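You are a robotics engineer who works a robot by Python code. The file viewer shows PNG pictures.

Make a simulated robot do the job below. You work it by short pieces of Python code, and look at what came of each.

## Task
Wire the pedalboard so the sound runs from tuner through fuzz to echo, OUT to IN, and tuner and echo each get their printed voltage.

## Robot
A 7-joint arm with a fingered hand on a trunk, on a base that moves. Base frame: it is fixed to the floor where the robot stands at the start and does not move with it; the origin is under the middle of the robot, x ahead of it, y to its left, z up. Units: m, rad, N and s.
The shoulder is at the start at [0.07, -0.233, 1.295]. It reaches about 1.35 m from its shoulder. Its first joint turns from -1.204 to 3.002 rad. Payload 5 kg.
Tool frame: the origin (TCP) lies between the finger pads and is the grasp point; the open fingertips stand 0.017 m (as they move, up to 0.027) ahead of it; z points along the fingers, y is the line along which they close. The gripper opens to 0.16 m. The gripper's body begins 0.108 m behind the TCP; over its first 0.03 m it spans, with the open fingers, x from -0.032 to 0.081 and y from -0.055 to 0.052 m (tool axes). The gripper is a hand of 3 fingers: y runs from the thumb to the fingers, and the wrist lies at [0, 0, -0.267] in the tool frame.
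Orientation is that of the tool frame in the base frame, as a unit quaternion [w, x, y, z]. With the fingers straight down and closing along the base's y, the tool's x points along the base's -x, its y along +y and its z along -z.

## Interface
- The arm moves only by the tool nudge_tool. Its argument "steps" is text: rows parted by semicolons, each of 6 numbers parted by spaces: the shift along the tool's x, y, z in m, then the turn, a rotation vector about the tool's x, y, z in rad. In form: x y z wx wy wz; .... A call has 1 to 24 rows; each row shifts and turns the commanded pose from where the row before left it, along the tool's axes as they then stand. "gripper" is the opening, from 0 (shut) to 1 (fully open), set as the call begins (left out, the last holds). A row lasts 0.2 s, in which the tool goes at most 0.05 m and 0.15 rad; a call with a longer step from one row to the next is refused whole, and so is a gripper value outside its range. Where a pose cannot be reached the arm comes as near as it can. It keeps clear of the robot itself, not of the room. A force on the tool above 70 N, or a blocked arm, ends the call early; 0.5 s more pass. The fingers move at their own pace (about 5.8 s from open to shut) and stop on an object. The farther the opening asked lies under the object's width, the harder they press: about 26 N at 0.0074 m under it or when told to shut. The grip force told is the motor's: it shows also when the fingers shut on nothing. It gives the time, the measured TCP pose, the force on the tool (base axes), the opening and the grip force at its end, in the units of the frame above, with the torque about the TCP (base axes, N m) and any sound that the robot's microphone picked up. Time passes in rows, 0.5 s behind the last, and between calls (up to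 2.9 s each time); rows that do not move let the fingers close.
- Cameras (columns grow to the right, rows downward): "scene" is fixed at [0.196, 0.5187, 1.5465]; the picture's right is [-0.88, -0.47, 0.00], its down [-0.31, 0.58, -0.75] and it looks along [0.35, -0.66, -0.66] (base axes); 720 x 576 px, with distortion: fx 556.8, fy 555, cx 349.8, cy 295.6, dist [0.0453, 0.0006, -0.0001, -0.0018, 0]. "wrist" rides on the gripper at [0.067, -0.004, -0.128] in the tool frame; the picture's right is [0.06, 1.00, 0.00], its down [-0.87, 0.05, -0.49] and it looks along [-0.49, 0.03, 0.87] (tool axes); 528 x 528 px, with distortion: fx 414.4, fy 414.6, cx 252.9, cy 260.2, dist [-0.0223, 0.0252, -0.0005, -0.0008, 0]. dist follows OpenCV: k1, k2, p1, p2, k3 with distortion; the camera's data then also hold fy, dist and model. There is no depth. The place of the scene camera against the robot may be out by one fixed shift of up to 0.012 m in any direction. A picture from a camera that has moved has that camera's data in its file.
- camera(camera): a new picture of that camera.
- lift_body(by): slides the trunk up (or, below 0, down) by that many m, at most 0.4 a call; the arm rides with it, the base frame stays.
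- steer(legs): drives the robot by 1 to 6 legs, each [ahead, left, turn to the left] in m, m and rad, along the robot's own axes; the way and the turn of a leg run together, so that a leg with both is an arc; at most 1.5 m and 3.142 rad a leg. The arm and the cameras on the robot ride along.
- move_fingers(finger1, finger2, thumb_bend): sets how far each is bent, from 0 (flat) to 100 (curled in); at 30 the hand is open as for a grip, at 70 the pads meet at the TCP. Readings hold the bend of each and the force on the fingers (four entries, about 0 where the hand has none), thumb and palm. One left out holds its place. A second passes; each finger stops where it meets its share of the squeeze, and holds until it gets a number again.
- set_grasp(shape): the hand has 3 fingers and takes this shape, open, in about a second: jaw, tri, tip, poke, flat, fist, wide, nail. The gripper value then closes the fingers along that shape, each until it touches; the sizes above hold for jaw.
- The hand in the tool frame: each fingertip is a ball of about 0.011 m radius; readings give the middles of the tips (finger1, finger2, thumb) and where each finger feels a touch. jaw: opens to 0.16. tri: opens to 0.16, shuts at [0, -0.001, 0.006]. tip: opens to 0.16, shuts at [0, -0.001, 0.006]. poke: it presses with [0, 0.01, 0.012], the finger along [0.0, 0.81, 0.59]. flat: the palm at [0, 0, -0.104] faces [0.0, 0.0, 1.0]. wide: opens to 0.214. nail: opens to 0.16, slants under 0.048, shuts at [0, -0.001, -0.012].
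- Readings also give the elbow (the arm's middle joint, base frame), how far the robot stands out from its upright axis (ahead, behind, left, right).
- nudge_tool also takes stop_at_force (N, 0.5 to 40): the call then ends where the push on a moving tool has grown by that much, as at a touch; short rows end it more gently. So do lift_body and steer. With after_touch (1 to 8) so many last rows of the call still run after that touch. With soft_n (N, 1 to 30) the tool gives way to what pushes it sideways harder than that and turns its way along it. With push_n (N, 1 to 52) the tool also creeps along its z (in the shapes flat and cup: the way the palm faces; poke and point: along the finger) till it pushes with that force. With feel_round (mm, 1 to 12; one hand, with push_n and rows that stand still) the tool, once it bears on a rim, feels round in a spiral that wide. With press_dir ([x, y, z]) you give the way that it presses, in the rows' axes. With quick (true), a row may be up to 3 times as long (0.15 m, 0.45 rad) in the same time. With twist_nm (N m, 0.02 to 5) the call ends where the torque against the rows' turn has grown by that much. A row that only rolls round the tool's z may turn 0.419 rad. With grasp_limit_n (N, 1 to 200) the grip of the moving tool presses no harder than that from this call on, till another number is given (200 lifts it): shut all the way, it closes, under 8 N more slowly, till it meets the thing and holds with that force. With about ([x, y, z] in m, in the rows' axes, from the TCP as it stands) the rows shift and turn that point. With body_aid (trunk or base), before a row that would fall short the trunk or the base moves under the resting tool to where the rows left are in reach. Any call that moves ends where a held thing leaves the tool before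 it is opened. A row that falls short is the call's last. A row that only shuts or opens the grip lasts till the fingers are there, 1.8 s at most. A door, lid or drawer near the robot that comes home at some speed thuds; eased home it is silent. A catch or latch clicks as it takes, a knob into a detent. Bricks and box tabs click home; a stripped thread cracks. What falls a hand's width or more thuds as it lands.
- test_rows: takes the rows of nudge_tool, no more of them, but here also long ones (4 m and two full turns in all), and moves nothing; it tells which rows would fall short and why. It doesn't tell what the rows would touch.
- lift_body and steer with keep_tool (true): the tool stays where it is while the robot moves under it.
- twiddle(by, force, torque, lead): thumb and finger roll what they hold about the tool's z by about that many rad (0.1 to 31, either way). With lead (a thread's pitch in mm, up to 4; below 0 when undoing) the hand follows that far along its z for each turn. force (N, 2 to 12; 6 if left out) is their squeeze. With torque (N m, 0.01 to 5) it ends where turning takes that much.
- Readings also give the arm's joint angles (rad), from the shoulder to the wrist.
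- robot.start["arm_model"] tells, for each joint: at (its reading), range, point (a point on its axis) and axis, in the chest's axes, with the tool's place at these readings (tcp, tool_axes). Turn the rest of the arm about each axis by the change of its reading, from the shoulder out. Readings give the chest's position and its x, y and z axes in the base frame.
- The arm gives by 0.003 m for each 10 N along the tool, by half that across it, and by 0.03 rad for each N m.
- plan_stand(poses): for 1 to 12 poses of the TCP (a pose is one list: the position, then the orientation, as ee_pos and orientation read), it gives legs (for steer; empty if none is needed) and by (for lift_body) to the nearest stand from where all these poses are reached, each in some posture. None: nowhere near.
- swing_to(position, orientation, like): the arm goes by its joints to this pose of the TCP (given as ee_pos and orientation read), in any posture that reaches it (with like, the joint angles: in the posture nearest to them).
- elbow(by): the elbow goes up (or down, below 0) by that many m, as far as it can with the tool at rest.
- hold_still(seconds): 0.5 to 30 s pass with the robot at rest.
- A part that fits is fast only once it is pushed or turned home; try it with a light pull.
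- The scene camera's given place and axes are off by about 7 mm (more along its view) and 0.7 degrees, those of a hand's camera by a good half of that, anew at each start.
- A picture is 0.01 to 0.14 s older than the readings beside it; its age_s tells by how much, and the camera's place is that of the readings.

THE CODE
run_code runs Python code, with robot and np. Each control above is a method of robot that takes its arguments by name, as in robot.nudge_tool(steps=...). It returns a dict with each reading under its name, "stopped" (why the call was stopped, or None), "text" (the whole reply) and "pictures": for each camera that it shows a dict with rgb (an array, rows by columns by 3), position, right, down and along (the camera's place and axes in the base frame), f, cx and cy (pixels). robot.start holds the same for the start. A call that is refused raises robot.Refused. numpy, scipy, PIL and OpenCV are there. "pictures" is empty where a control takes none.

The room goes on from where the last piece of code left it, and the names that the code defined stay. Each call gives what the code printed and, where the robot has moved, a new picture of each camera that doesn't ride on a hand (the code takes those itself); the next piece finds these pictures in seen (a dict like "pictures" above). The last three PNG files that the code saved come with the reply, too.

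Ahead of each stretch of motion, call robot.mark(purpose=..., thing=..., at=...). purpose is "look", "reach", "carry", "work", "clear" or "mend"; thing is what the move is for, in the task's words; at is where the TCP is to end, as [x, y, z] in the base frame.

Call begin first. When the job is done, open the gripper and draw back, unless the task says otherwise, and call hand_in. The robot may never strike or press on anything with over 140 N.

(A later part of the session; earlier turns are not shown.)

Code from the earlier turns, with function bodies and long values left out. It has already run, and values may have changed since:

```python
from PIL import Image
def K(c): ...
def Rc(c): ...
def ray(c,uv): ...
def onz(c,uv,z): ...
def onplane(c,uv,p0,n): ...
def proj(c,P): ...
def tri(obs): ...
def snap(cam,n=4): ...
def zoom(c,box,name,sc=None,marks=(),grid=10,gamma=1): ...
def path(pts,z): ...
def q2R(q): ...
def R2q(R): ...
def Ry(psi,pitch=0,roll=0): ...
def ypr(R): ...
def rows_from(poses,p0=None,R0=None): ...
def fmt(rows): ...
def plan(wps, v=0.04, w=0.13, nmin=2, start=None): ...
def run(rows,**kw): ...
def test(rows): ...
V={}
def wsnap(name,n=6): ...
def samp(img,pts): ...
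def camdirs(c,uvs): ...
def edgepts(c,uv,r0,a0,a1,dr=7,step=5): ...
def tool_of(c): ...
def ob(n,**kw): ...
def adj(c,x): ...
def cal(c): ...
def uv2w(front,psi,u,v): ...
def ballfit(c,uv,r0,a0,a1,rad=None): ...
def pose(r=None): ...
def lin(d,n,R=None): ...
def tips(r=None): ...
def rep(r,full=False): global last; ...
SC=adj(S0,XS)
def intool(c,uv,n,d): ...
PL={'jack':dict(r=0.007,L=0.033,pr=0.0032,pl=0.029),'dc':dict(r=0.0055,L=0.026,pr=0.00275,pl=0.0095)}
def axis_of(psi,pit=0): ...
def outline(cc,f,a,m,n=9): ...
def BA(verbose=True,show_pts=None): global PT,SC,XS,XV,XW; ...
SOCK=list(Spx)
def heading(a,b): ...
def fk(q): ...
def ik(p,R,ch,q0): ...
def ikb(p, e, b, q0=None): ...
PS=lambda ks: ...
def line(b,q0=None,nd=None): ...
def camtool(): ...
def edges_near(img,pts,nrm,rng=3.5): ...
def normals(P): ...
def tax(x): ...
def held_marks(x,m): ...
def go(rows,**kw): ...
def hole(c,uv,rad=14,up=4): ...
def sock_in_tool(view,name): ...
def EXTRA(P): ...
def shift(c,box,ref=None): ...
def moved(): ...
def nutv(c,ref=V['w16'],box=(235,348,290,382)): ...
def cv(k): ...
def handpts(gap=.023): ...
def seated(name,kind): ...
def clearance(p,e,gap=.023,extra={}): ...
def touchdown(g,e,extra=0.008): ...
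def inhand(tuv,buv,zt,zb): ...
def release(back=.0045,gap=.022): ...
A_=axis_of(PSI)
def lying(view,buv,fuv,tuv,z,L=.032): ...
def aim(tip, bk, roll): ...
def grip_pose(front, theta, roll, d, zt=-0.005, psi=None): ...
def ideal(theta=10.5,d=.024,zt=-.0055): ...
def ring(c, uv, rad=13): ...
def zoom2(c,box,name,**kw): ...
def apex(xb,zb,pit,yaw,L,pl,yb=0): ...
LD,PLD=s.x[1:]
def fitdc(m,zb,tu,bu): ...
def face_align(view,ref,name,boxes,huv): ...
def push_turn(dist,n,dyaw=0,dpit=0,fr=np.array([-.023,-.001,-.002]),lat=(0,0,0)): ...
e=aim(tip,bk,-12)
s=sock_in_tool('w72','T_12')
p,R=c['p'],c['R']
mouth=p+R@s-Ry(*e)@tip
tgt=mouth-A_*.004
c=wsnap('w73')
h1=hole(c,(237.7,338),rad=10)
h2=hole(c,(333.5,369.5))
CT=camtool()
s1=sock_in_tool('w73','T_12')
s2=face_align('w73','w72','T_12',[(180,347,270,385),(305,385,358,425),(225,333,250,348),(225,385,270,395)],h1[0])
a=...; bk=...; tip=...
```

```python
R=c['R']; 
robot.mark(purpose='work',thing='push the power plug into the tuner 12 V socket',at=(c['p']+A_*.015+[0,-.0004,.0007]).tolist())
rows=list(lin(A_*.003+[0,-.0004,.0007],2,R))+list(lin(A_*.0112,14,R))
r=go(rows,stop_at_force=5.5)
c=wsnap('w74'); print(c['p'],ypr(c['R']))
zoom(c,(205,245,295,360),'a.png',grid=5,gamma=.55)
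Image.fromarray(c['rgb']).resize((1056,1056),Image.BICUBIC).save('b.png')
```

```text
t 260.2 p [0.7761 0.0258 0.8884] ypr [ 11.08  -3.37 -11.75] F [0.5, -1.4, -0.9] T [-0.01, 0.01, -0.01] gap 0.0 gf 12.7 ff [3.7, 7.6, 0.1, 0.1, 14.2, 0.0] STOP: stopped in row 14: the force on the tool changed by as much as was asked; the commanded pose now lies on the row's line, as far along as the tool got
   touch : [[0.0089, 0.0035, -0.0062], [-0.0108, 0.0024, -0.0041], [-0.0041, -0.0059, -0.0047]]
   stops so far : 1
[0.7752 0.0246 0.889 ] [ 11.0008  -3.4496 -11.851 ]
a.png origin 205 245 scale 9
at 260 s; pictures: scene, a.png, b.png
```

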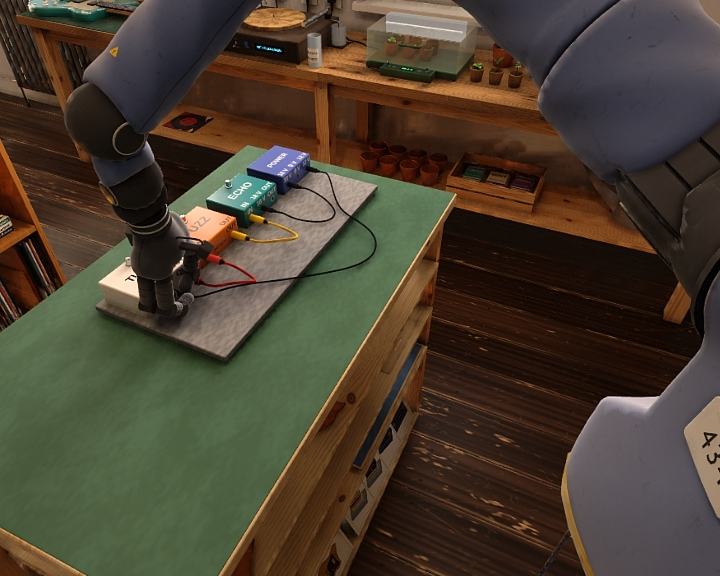

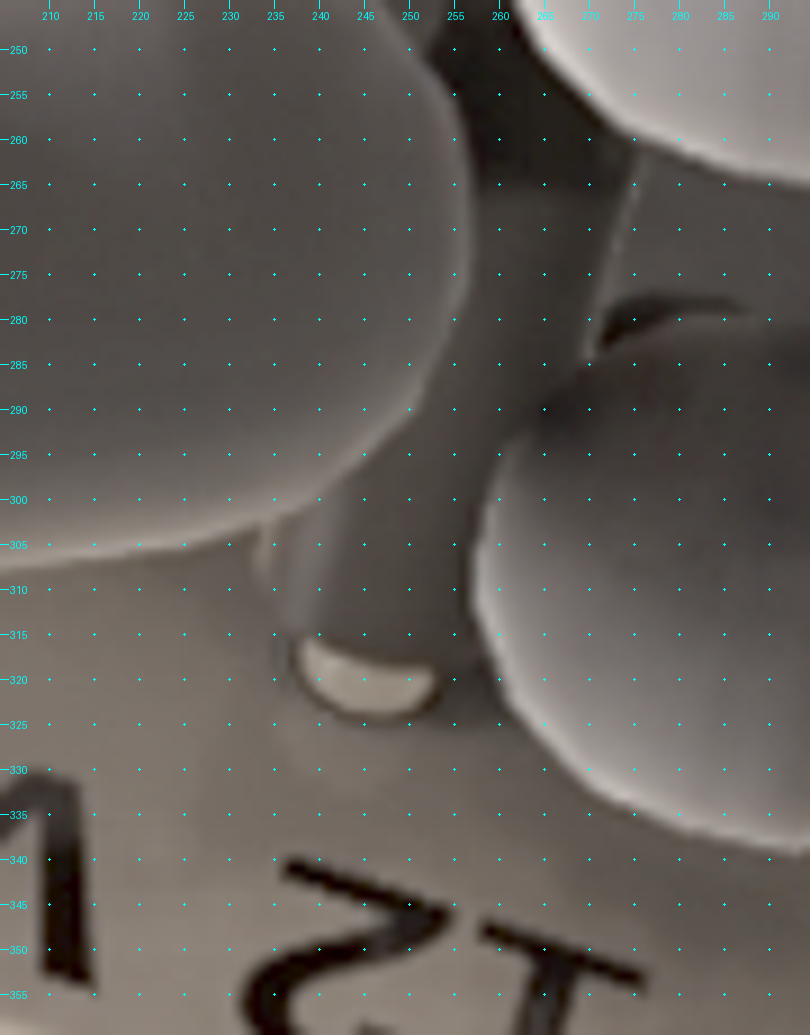

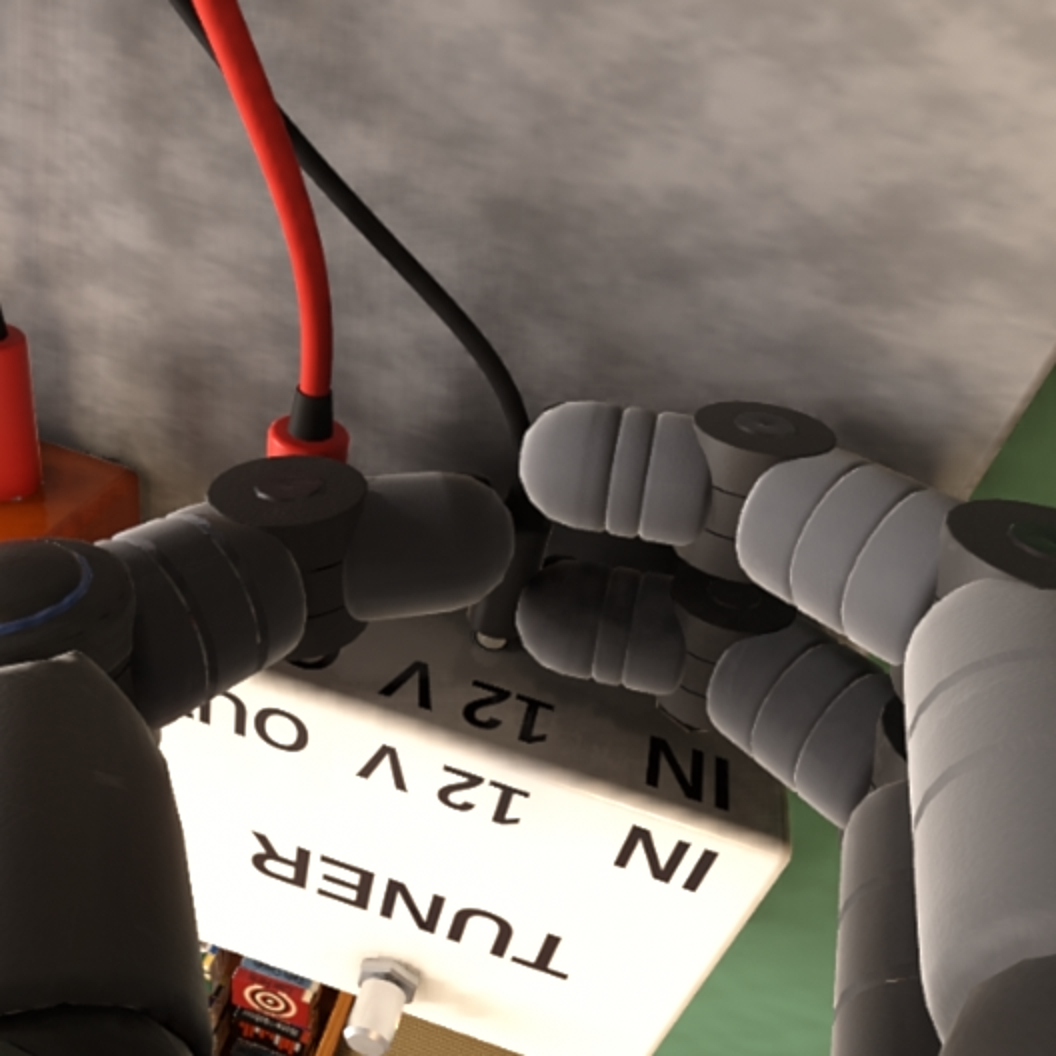

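```python
R=c['R']
r=go(lin(A_*.006+[0,.0003,0],8,R),stop_at_force=12); print(r['text'][-400:])
c=wsnap('w75'); print(c['p'],ypr(c['R']))
zoom(c,(205,245,295,360),'a.png',grid=5,gamma=.55)
Image.fromarray(c['rgb']).resize((1056,1056),Image.BICUBIC).save('b.png')
```

```text
t 262.1 p [0.7789 0.0266 0.888 ] ypr [ 10.96  -3.26 -11.85] F [-6.5, -1.1, 0.5] T [0.0, -0.07, -0.07] gap 0.0 gf 12.5 ff [5.2, 7.3, 0.1, 0.0, 15.2, 0.0] STOP: 
   touch : [[0.0091, 0.0027, -0.0067], [-0.011, 0.0025, -0.0039], [-0.0044, -0.0069, -0.005]]
   stops so far : 1
, 1.915, -1.028, 0.066, 1.124]
elbow: [0.5636, -0.1922, 1.5053]
joints allow a turn about the tool's z of: [1.92, -4.189]
trunk travel left (down, up): [-0.685, 0.255]
robot x, y, heading: [-0.0832, 0.2052, 0.558]
stands out: [0.71, 0.28, 0.28, 0.787]
chest position: [-0.0777, 0.1988, 1.2937]
chest axes: [[0.8476, 0.5306, -0.0031], [-0.5306, 0.8476, 0.0053], [0.0054, -0.0028, 1.0]]
stops so far: 1
[0.7778 0.0263 0.887 ] [ 10.908   -3.1749 -11.9477]
a.png origin 205 245 scale 9
at 262 s; pictures: scene, a.png, b.png
```

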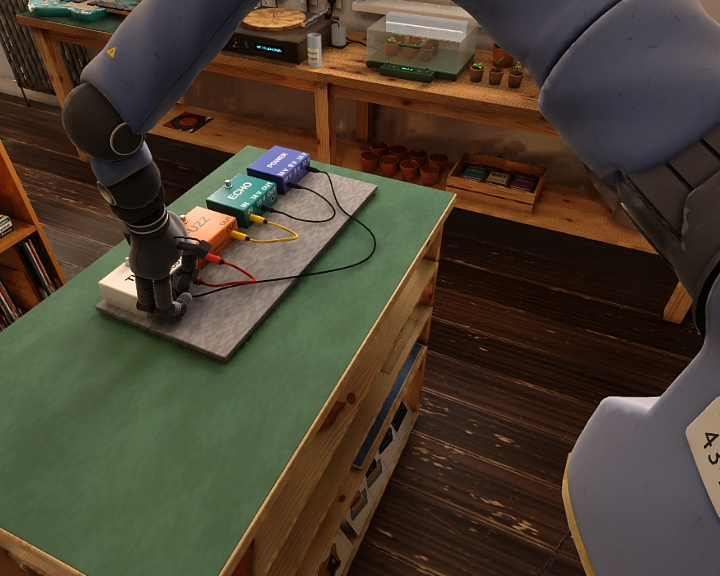

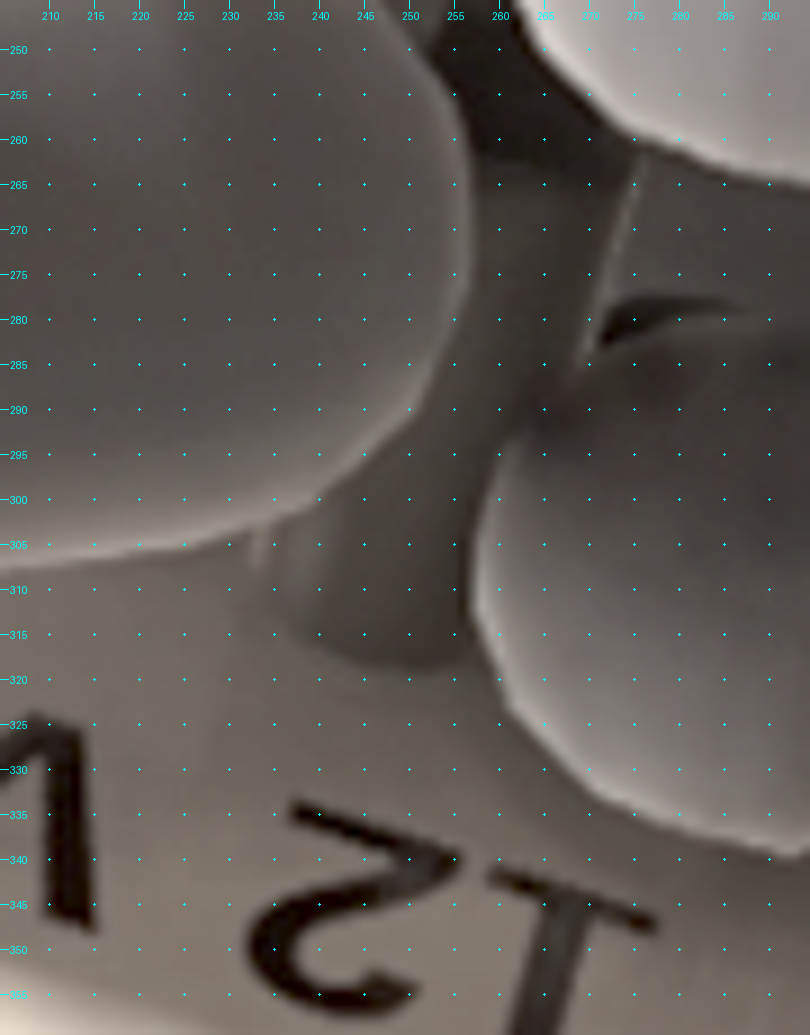

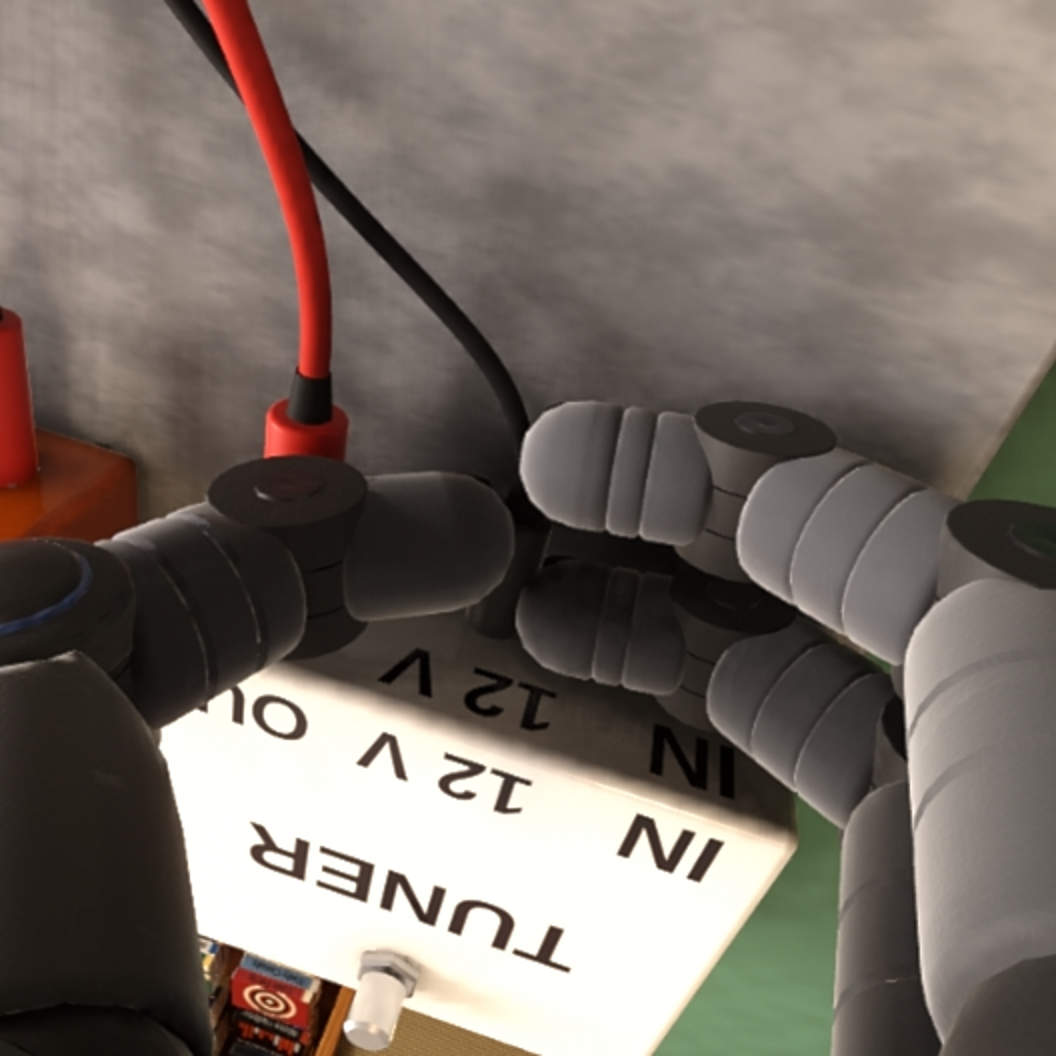

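```python
print([l for l in r['text'].split('\n') if 'heard' in l or 'sound' in l])
r=go(lin(A_*.0028,4,c['R']),stop_at_force=8); print([l for l in r['text'].split('\n') if 'heard' in l or 'sound' in l])
c=wsnap('w76'); print(c['p'],ypr(c['R']))
zoom(c,(205,245,295,360),'a.png',grid=5,gamma=.55)
```

```text
[]
t 263.1 p [0.7804 0.0257 0.8878] ypr [ 10.96  -3.26 -11.85] F [-9.8, -1.7, 0.5] T [0.02, -0.06, -0.04] gap 0.0 gf 13.2 ff [5.8, 7.5, 0.0, 0.1, 15.3, 0.0] STOP: 
   touch : [[0.0085, 0.0027, -0.0071], [-0.0127, 0.0022, -0.0046], [-0.004, -0.0063, -0.0053]]
   heard : snap
   stops so far : 1
['heard: snap']
[0.7801 0.0258 0.8869] [ 10.9054  -3.2006 -11.8424]
a.png origin 205 245 scale 9
at 263 s; pictures: scene, a.png
```

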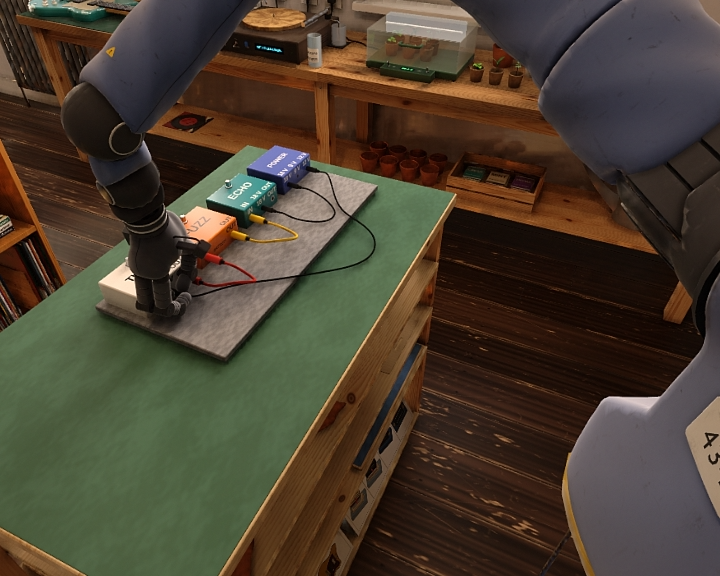

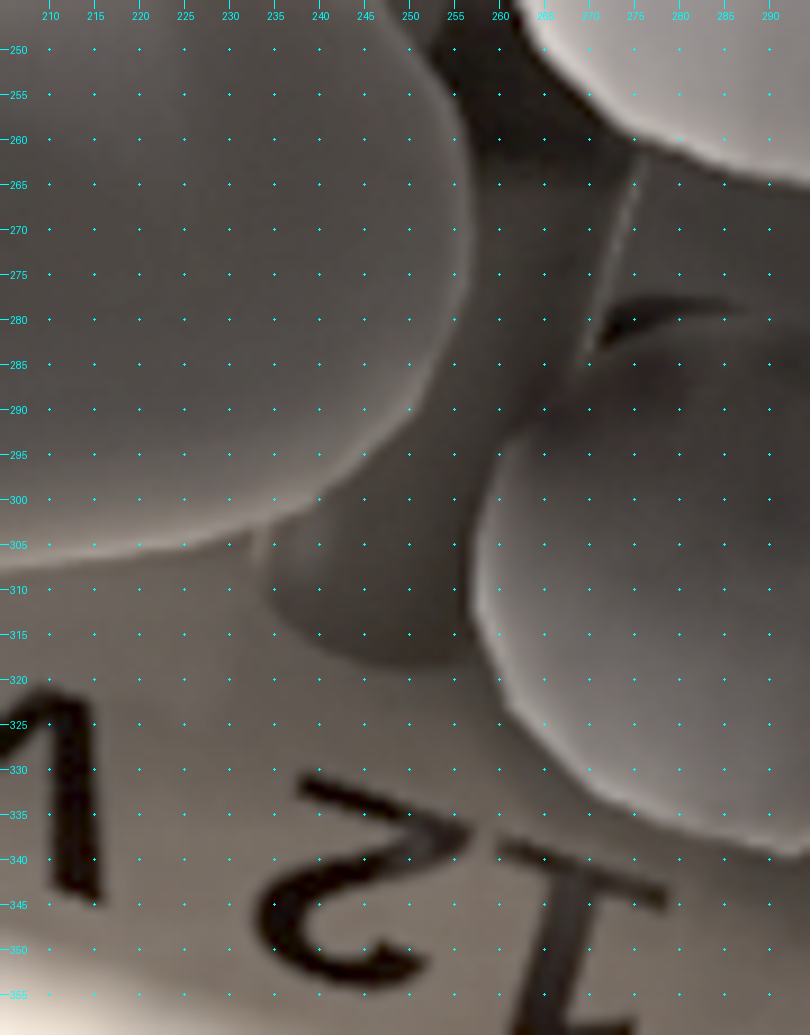

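```python
r=go(lin(-A_*.0042,4,c['R'])); print([l for l in r['text'].split('\n') if 'heard' in l or 'sound' in l])
c=wsnap('w77'); print(c['p'],ypr(c['R']))
zoom(c,(205,245,295,360),'a.png',grid=5,gamma=.55)
```

```text
t 264.0 p [0.7803 0.0258 0.8879] ypr [ 10.96  -3.39 -11.63] F [-1.1, -1.1, 0.7] T [0.0, 0.02, -0.03] gap 0.0 gf 13.2 ff [4.5, 7.5, 0.0, 0.0, 15.4, 0.0] STOP: 
   touch : [[0.0089, 0.0035, -0.0062], [-0.0122, 0.0016, -0.0051], [-0.0041, -0.0061, -0.0048]]
   stops so far : 1
[]
[0.7799 0.0259 0.8869] [ 10.8933  -3.3079 -11.8477]
a.png origin 205 245 scale 9
at 264 s; pictures: scene, a.png
```

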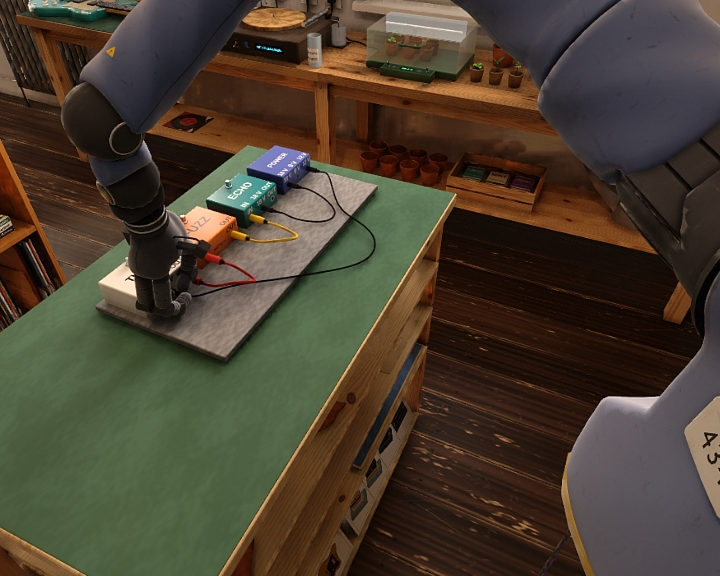

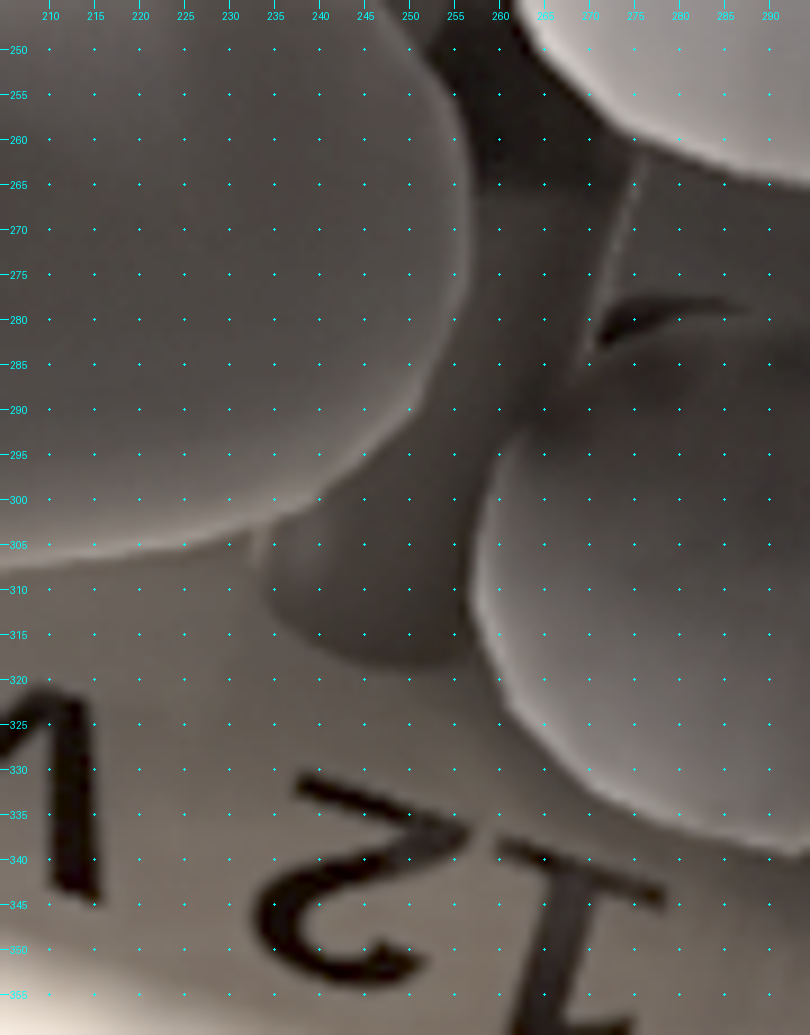

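```python
r=go(lin(-A_*.0016,2,c['R'])); print([l for l in r['text'].split('\n') if 'heard' in l or 'sound' in l])
c=wsnap('w78'); print(c['p'],ypr(c['R']))
zoom(c,(205,245,295,360),'a.png',grid=5,gamma=.55)
for g in (.015,.017,.019): print(g,clearance(c['p'],ypr(c['R']),g))
```

```text
t 264.7 p [0.7803 0.0261 0.8878] ypr [ 10.96  -3.39 -11.63] F [5.3, -0.4, -0.6] T [0.03, 0.0, -0.01] gap 0.0 gf 13.2 ff [2.6, 6.7, 0.0, 0.0, 15.5, 0.1] STOP: 
   touch : [[0.0091, 0.0028, -0.0068], [-0.0114, 0.0016, -0.0042], [-0.0041, -0.0061, -0.0046]]
   stops so far : 1
[]
[0.78   0.0256 0.8886] [ 10.8621  -3.4555 -11.8468]
a.png origin 205 245 scale 9
0.015 tuner 2.4(f20), board 13.1(f10), T_OUT 4.1(th0), T_OUTcord 10.4(th0)
0.017 tuner 2.5(f20), board 12.9(f10), T_OUT 3.9(th0), T_OUTcord 10.2(th0)
0.019 tuner 2.7(f20), board 12.7(f10), T_OUT 3.6(th0), T_OUTcord 9.9(th0)
at 265 s; pictures: scene, a.png
```

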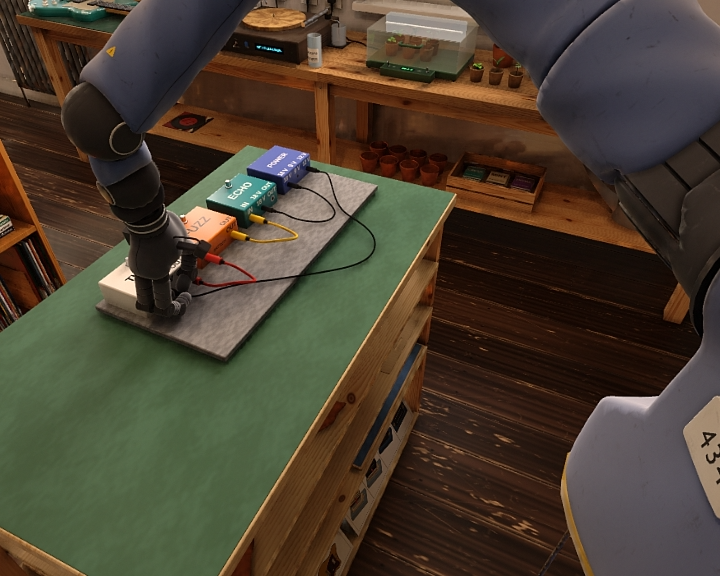

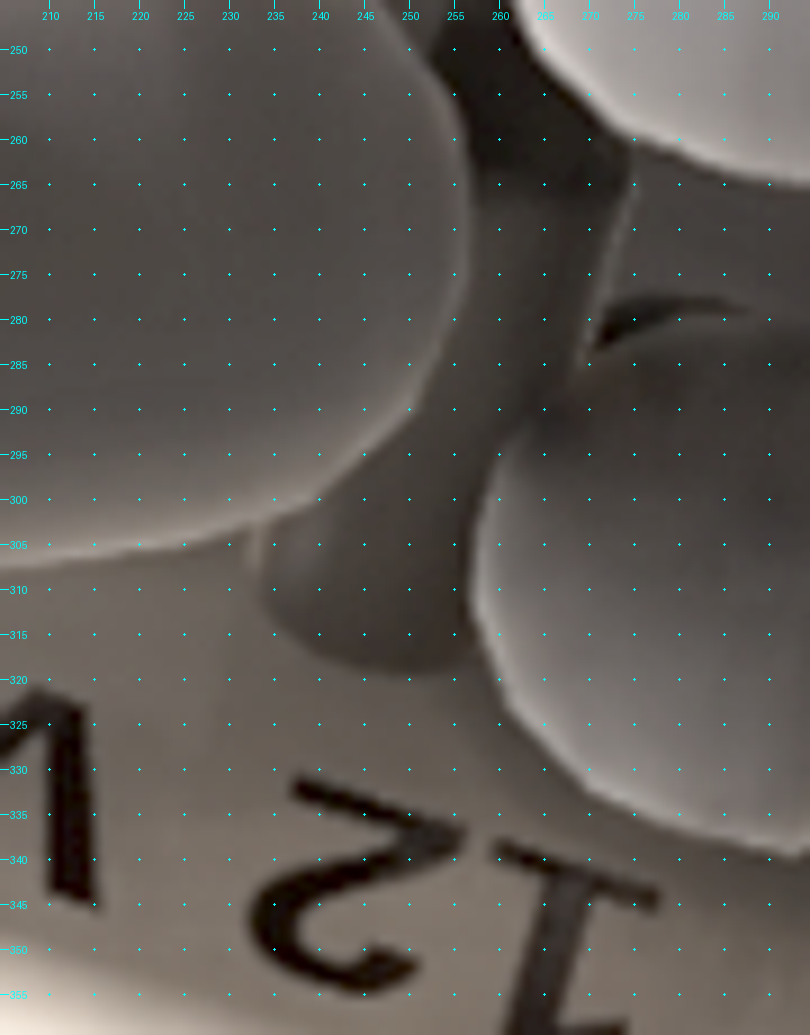

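```python
R=c['R']; up=-R[:,2]; up=up-A_*(up@A_); up/=np.linalg.norm(up); print(up)
tg=c['p']+up*.036-A_*.004
robot.mark(purpose='clear',thing='power plug in the tuner 12 V socket',at=tg.tolist())
r=run([np.zeros(6)],gripper=.018/.16)
print(r['text'][:0])
ff=[v for k,v in r.items() if 'force on the fingers' in k or k.startswith('finger force')]
print(ff)
r=go(list(lin(up*.012-A_*.001,3,R))+list(lin(up*.024-A_*.003,2,R)))
c=wsnap('w79'); Image.fromarray(c['rgb']).resize((1056,1056),Image.BICUBIC).save('b.png')
```

```text
[-0.0037  0.1931  0.9812]
t 266.1 p [0.7803 0.0262 0.8879] ypr [ 11.08  -3.38 -11.63] F [0.3, -0.5, -0.1] T [0.03, 0.01, 0.0] gap 0.0186 gf 0.0 ff [0.1, 0.1, 0.0, 0.1, 0.1, 0.0] STOP: 
   mean force : [0.63, -0.37, -0.12]
   stops so far : 1

[[0.1, 0.1, 0.0, 0.1, 0.1, 0.0]]
t 267.6 p [0.7745 0.034  0.9234] ypr [ 10.96  -3.39 -11.63] F [0.1, 0.0, 0.6] T [0.03, 0.03, 0.0] gap 0.0188 gf 0.0 ff [0.0, 0.1, 0.0, 0.0, 0.0, 0.0] STOP: 
   stops so far : 1
at 268 s; pictures: scene, b.png
```

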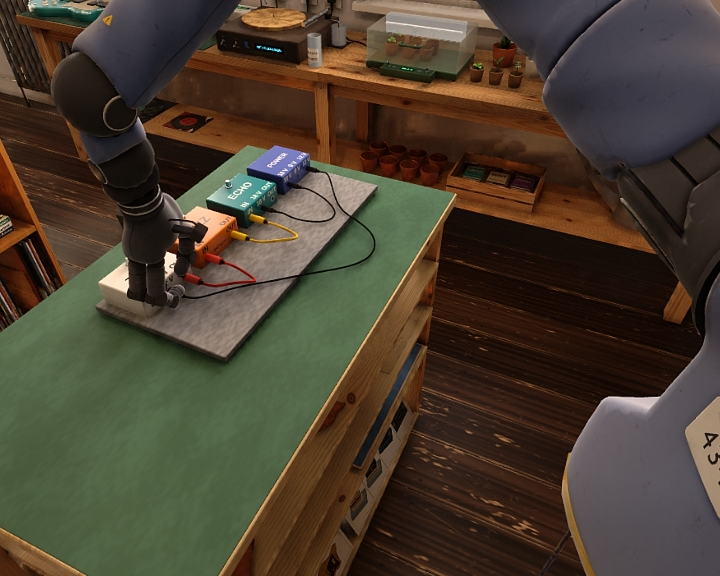

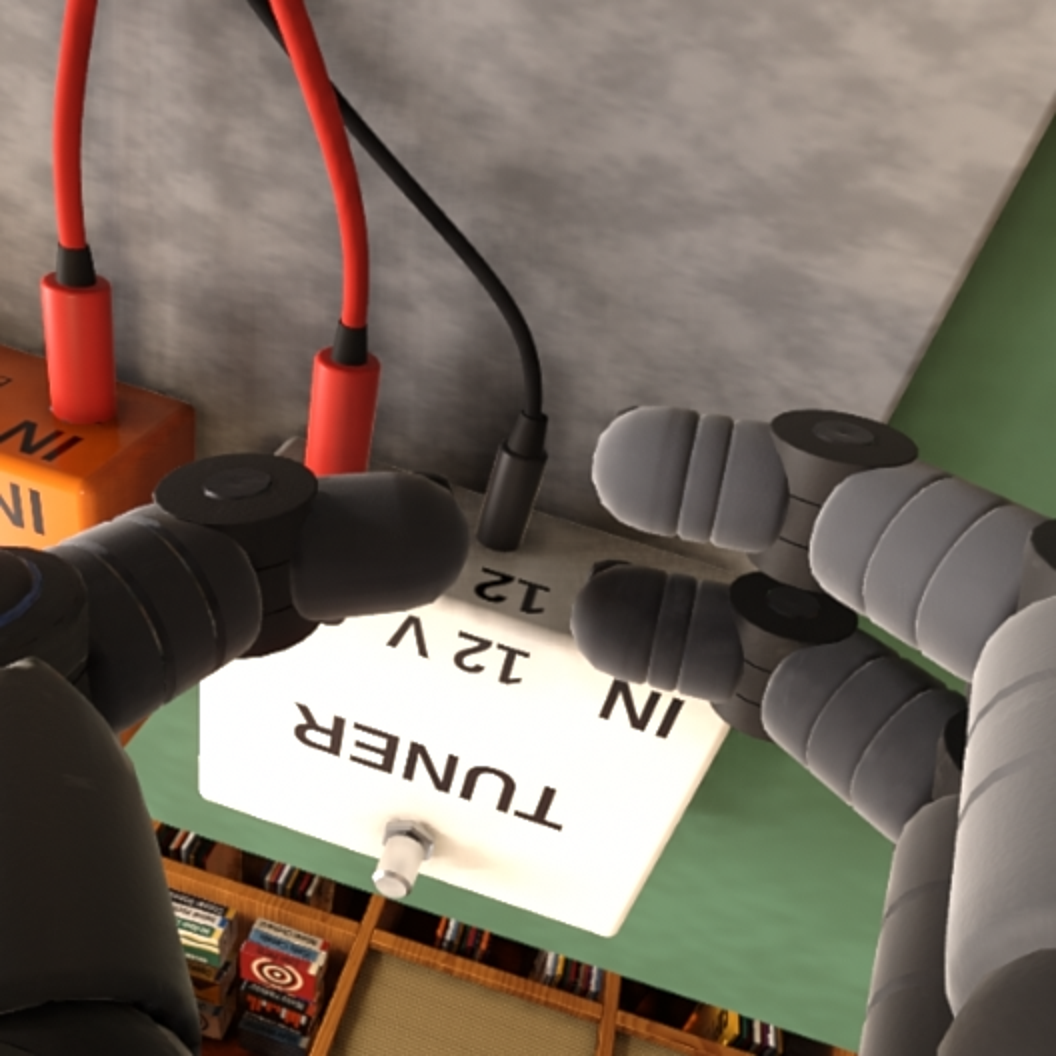

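```python
seated('T_12','dc' if 'dc' in PL else list(PL)[-1])
p0=pose()[0]; end=np.array([.68,-.05,1.17]); print(proj(SC,end))
rows=plan([(p0+[-.018,0,.05],(10,-2,-8)),(end,(5,0,0))],v=.014)
robot.mark(purpose='clear',thing='pedalboard',at=end.tolist())
print(len(rows))
r=go(rows,gripper=1.0,grasp_limit_n=200)
c=wsnap('w80'); Image.fromarray(c['rgb']).resize((1056,1056),Image.BICUBIC).save('b.png')
s=moved(); zoom(s,(85,130,395,370),'a.png',grid=50,sc=4)
```

```text
[[230.764  137.5581]]
22
t 273.0 p [ 0.6779 -0.0465  1.1726] ypr [ 4.82 -0.45 -0.13] F [-0.2, 0.2, -0.4] T [0.01, -0.02, 0.0] gap 0.1588 gf 0.0 ff [0.1, 0.1, 0.0, 0.0, 0.0, 0.0] STOP: 
   stops so far : 1
tuner (array([-0.06, -0.01], dtype=float32), 1.0) board (array([-0.1 ,  0.01], dtype=float32), 1.0) power (array([-0.02,  0.01], dtype=float32), 0.96) fuzz (array([-0.06, -0.08], dtype=float32), 0.98) echo (array([-0.11, -0.01], dtype=float32), 0.99)
a.png origin 85 130 scale 4
at 273 s; pictures: scene, b.png, a.png
```

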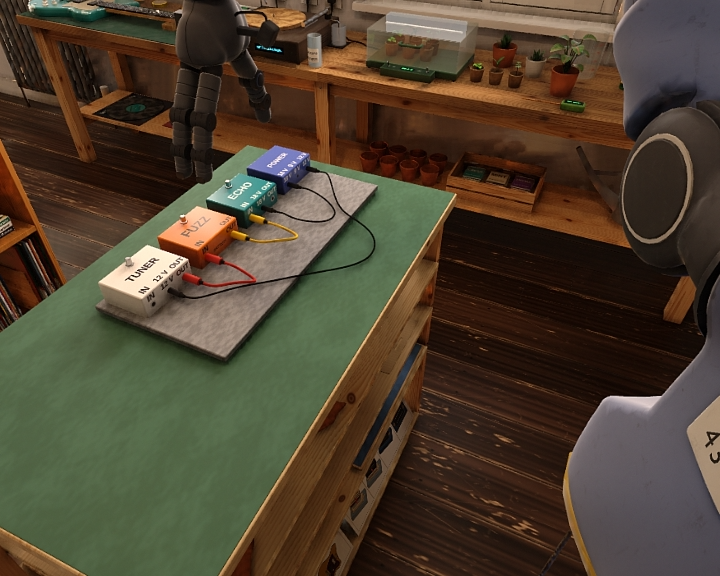

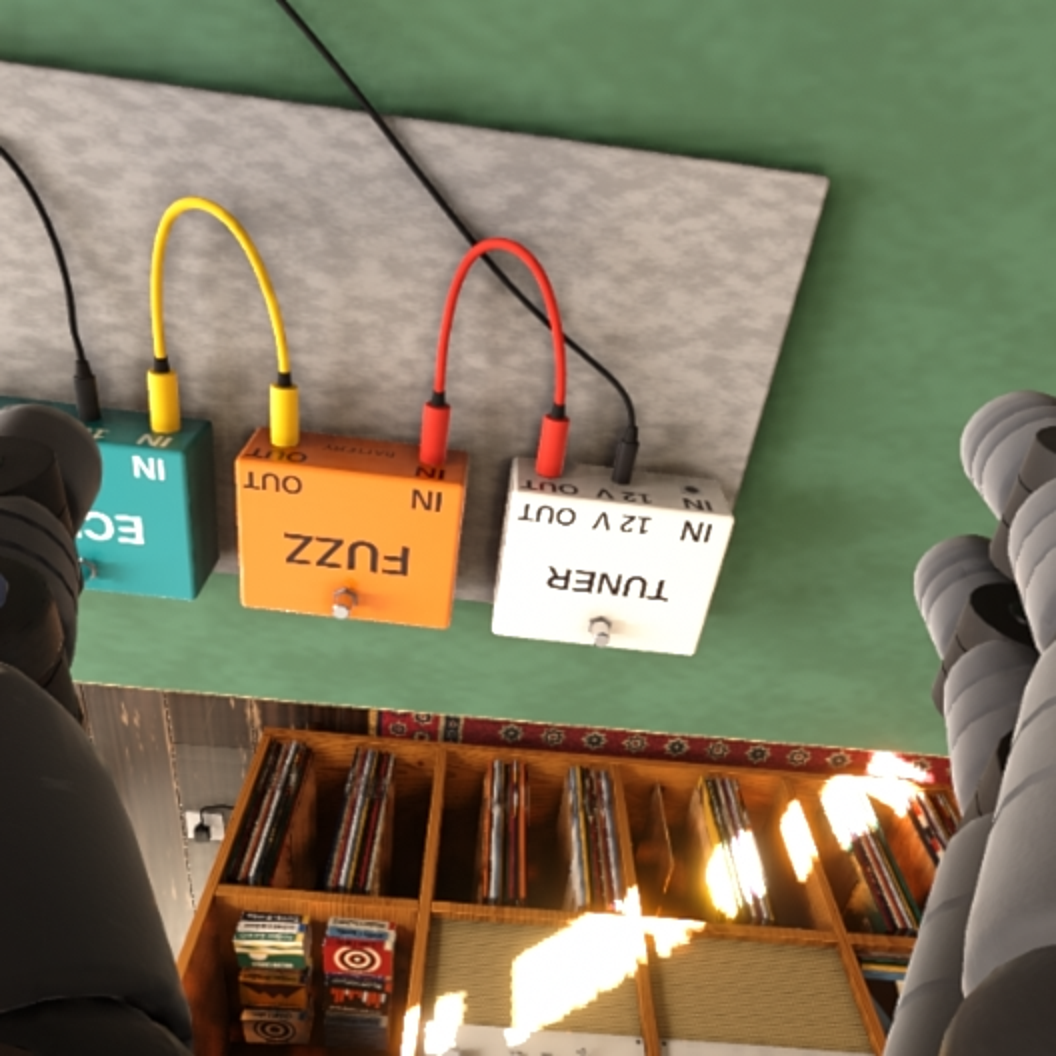

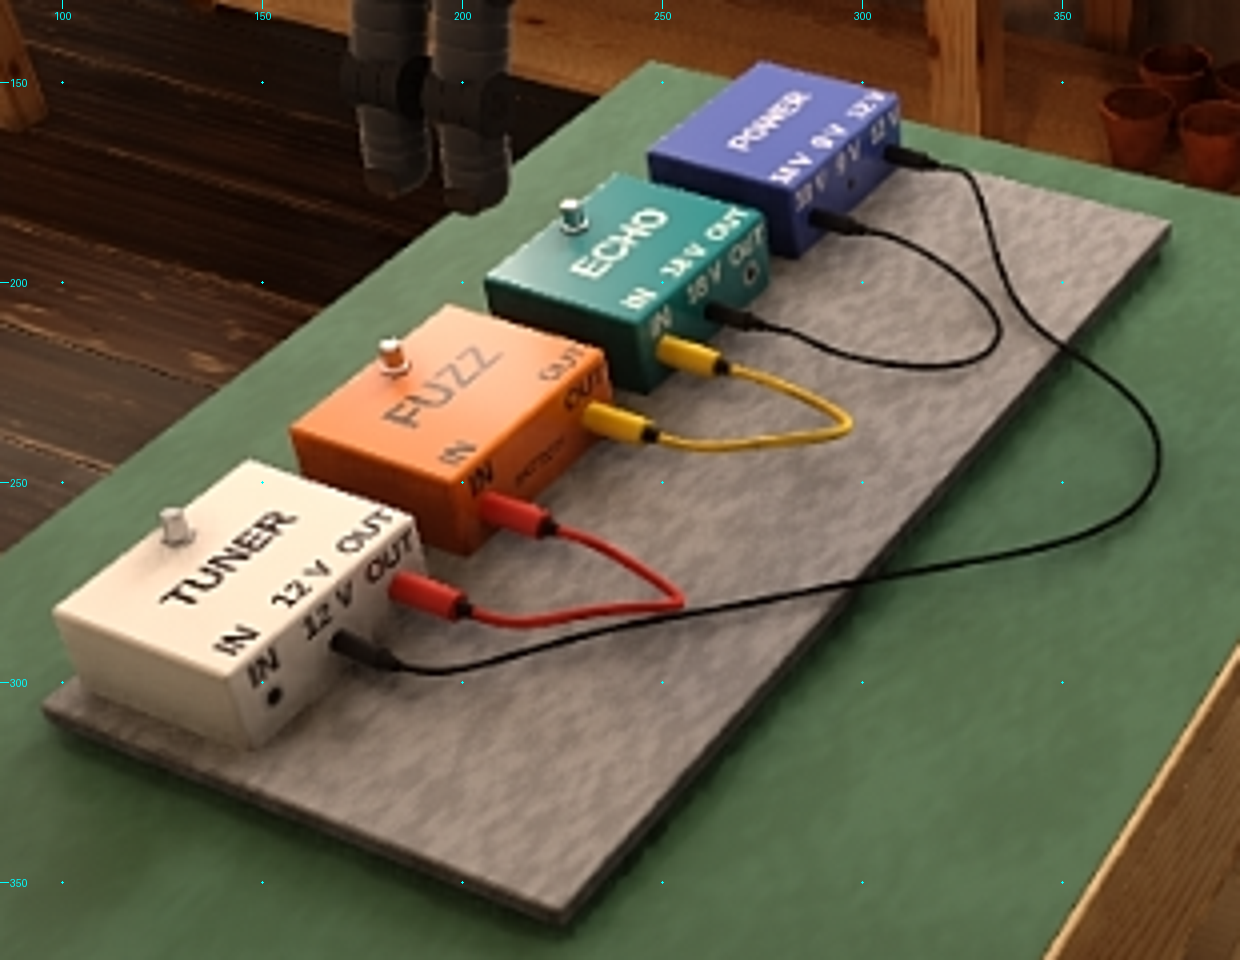

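```python
s=snap('scene',12)
print(PL,LD,PLD)
names=['T_12','T_OUT','F_IN','F_OUT','E_IN','E_18','P_18','P_12']
def axpts(n):
    L=.025 if n[2].isdigit() else .034
    return [PT[n],PT[n]-A_*L,PT[n]-A_*(L+.01)]
X=np.array([q for n in names for q in axpts(n)])
zoom(s,(155,245,235,310),'a.png',grid=10,marks=proj(SC,X),gamma=.7)
zoom(s,(225,155,330,250),'b.png',grid=10,marks=proj(SC,X),gamma=.7)
zoom(V['w79'],(220,190,310,290),'c.png',grid=10,marks=proj(cal(V['w79']),X),gamma=.6)
```

```text
{'jack': {'r': 0.007, 'L': 0.032, 'pr': 0.0031, 'pl': 0.029}, 'dc': {'r': 0.0052, 'L': 0.024, 'pr': 0.00275, 'pl': 0.009}} 0.024365348867435604 0.009800015246860793
a.png origin 155 245 scale 13
b.png origin 225 155 scale 10
c.png origin 220 190 scale 11
at 273 s; pictures: a.png, b.png, c.png
```

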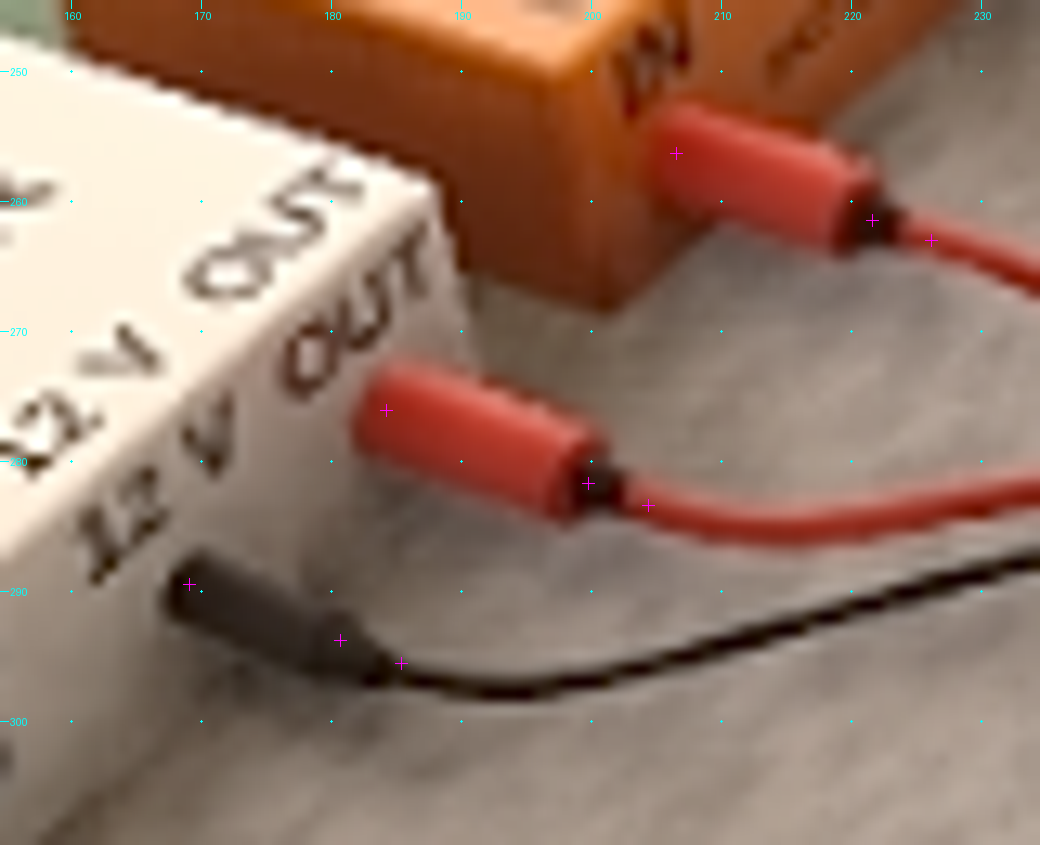

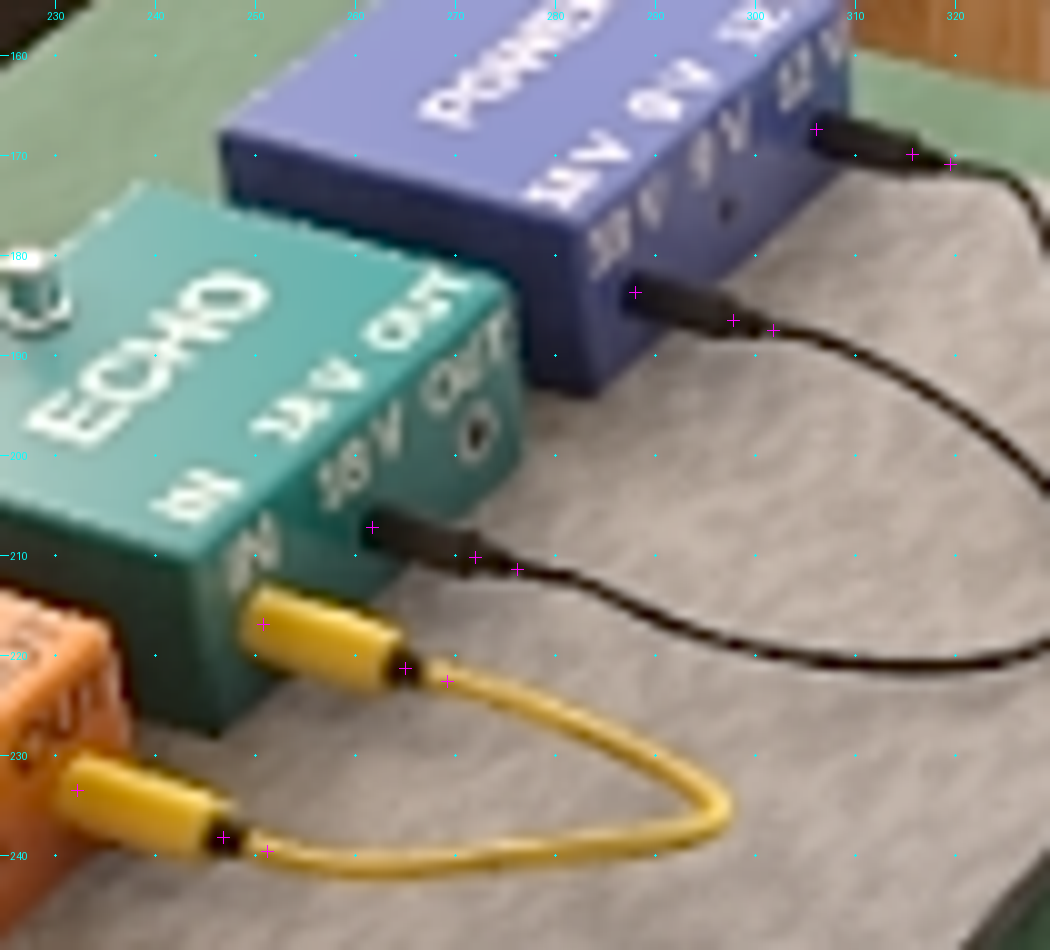

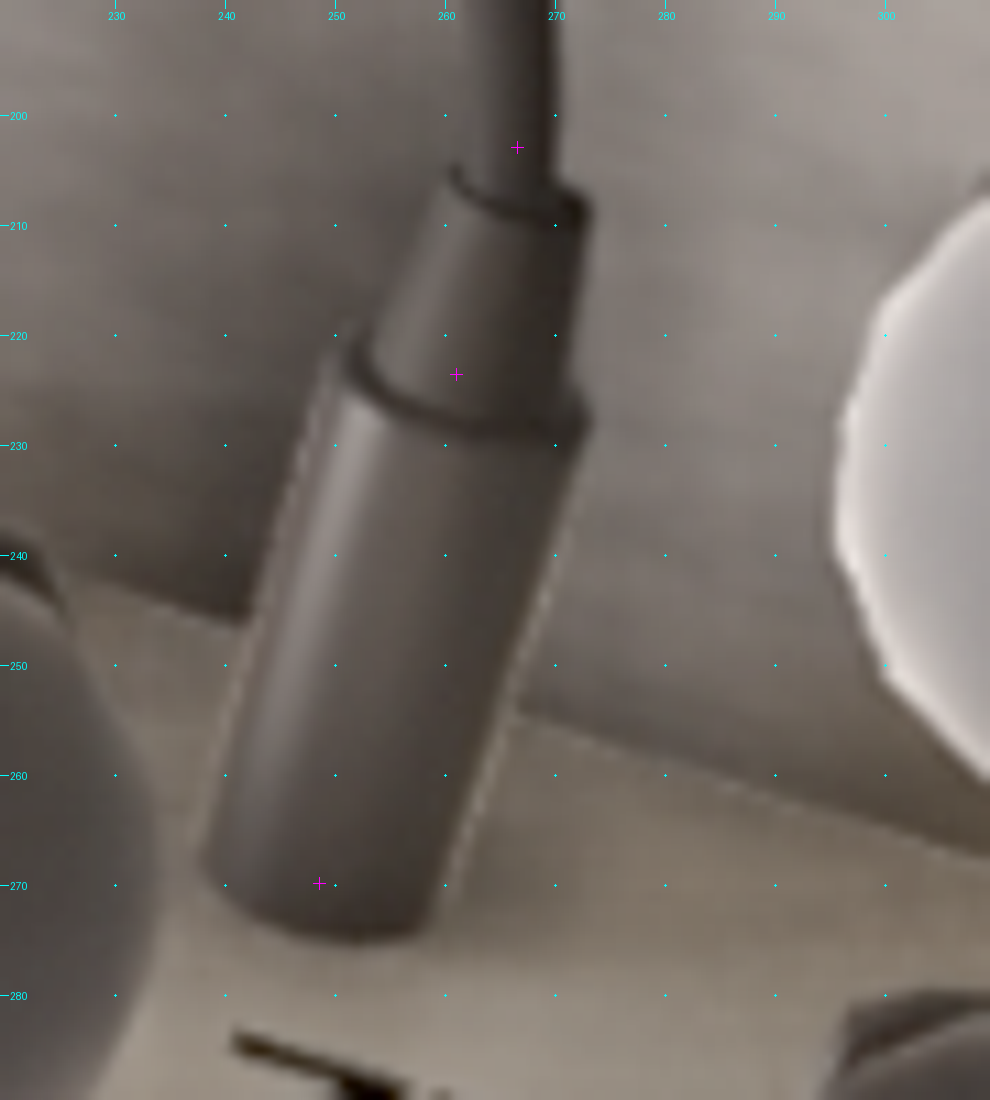

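Request:
hand_in()

```text
Handed in.
```

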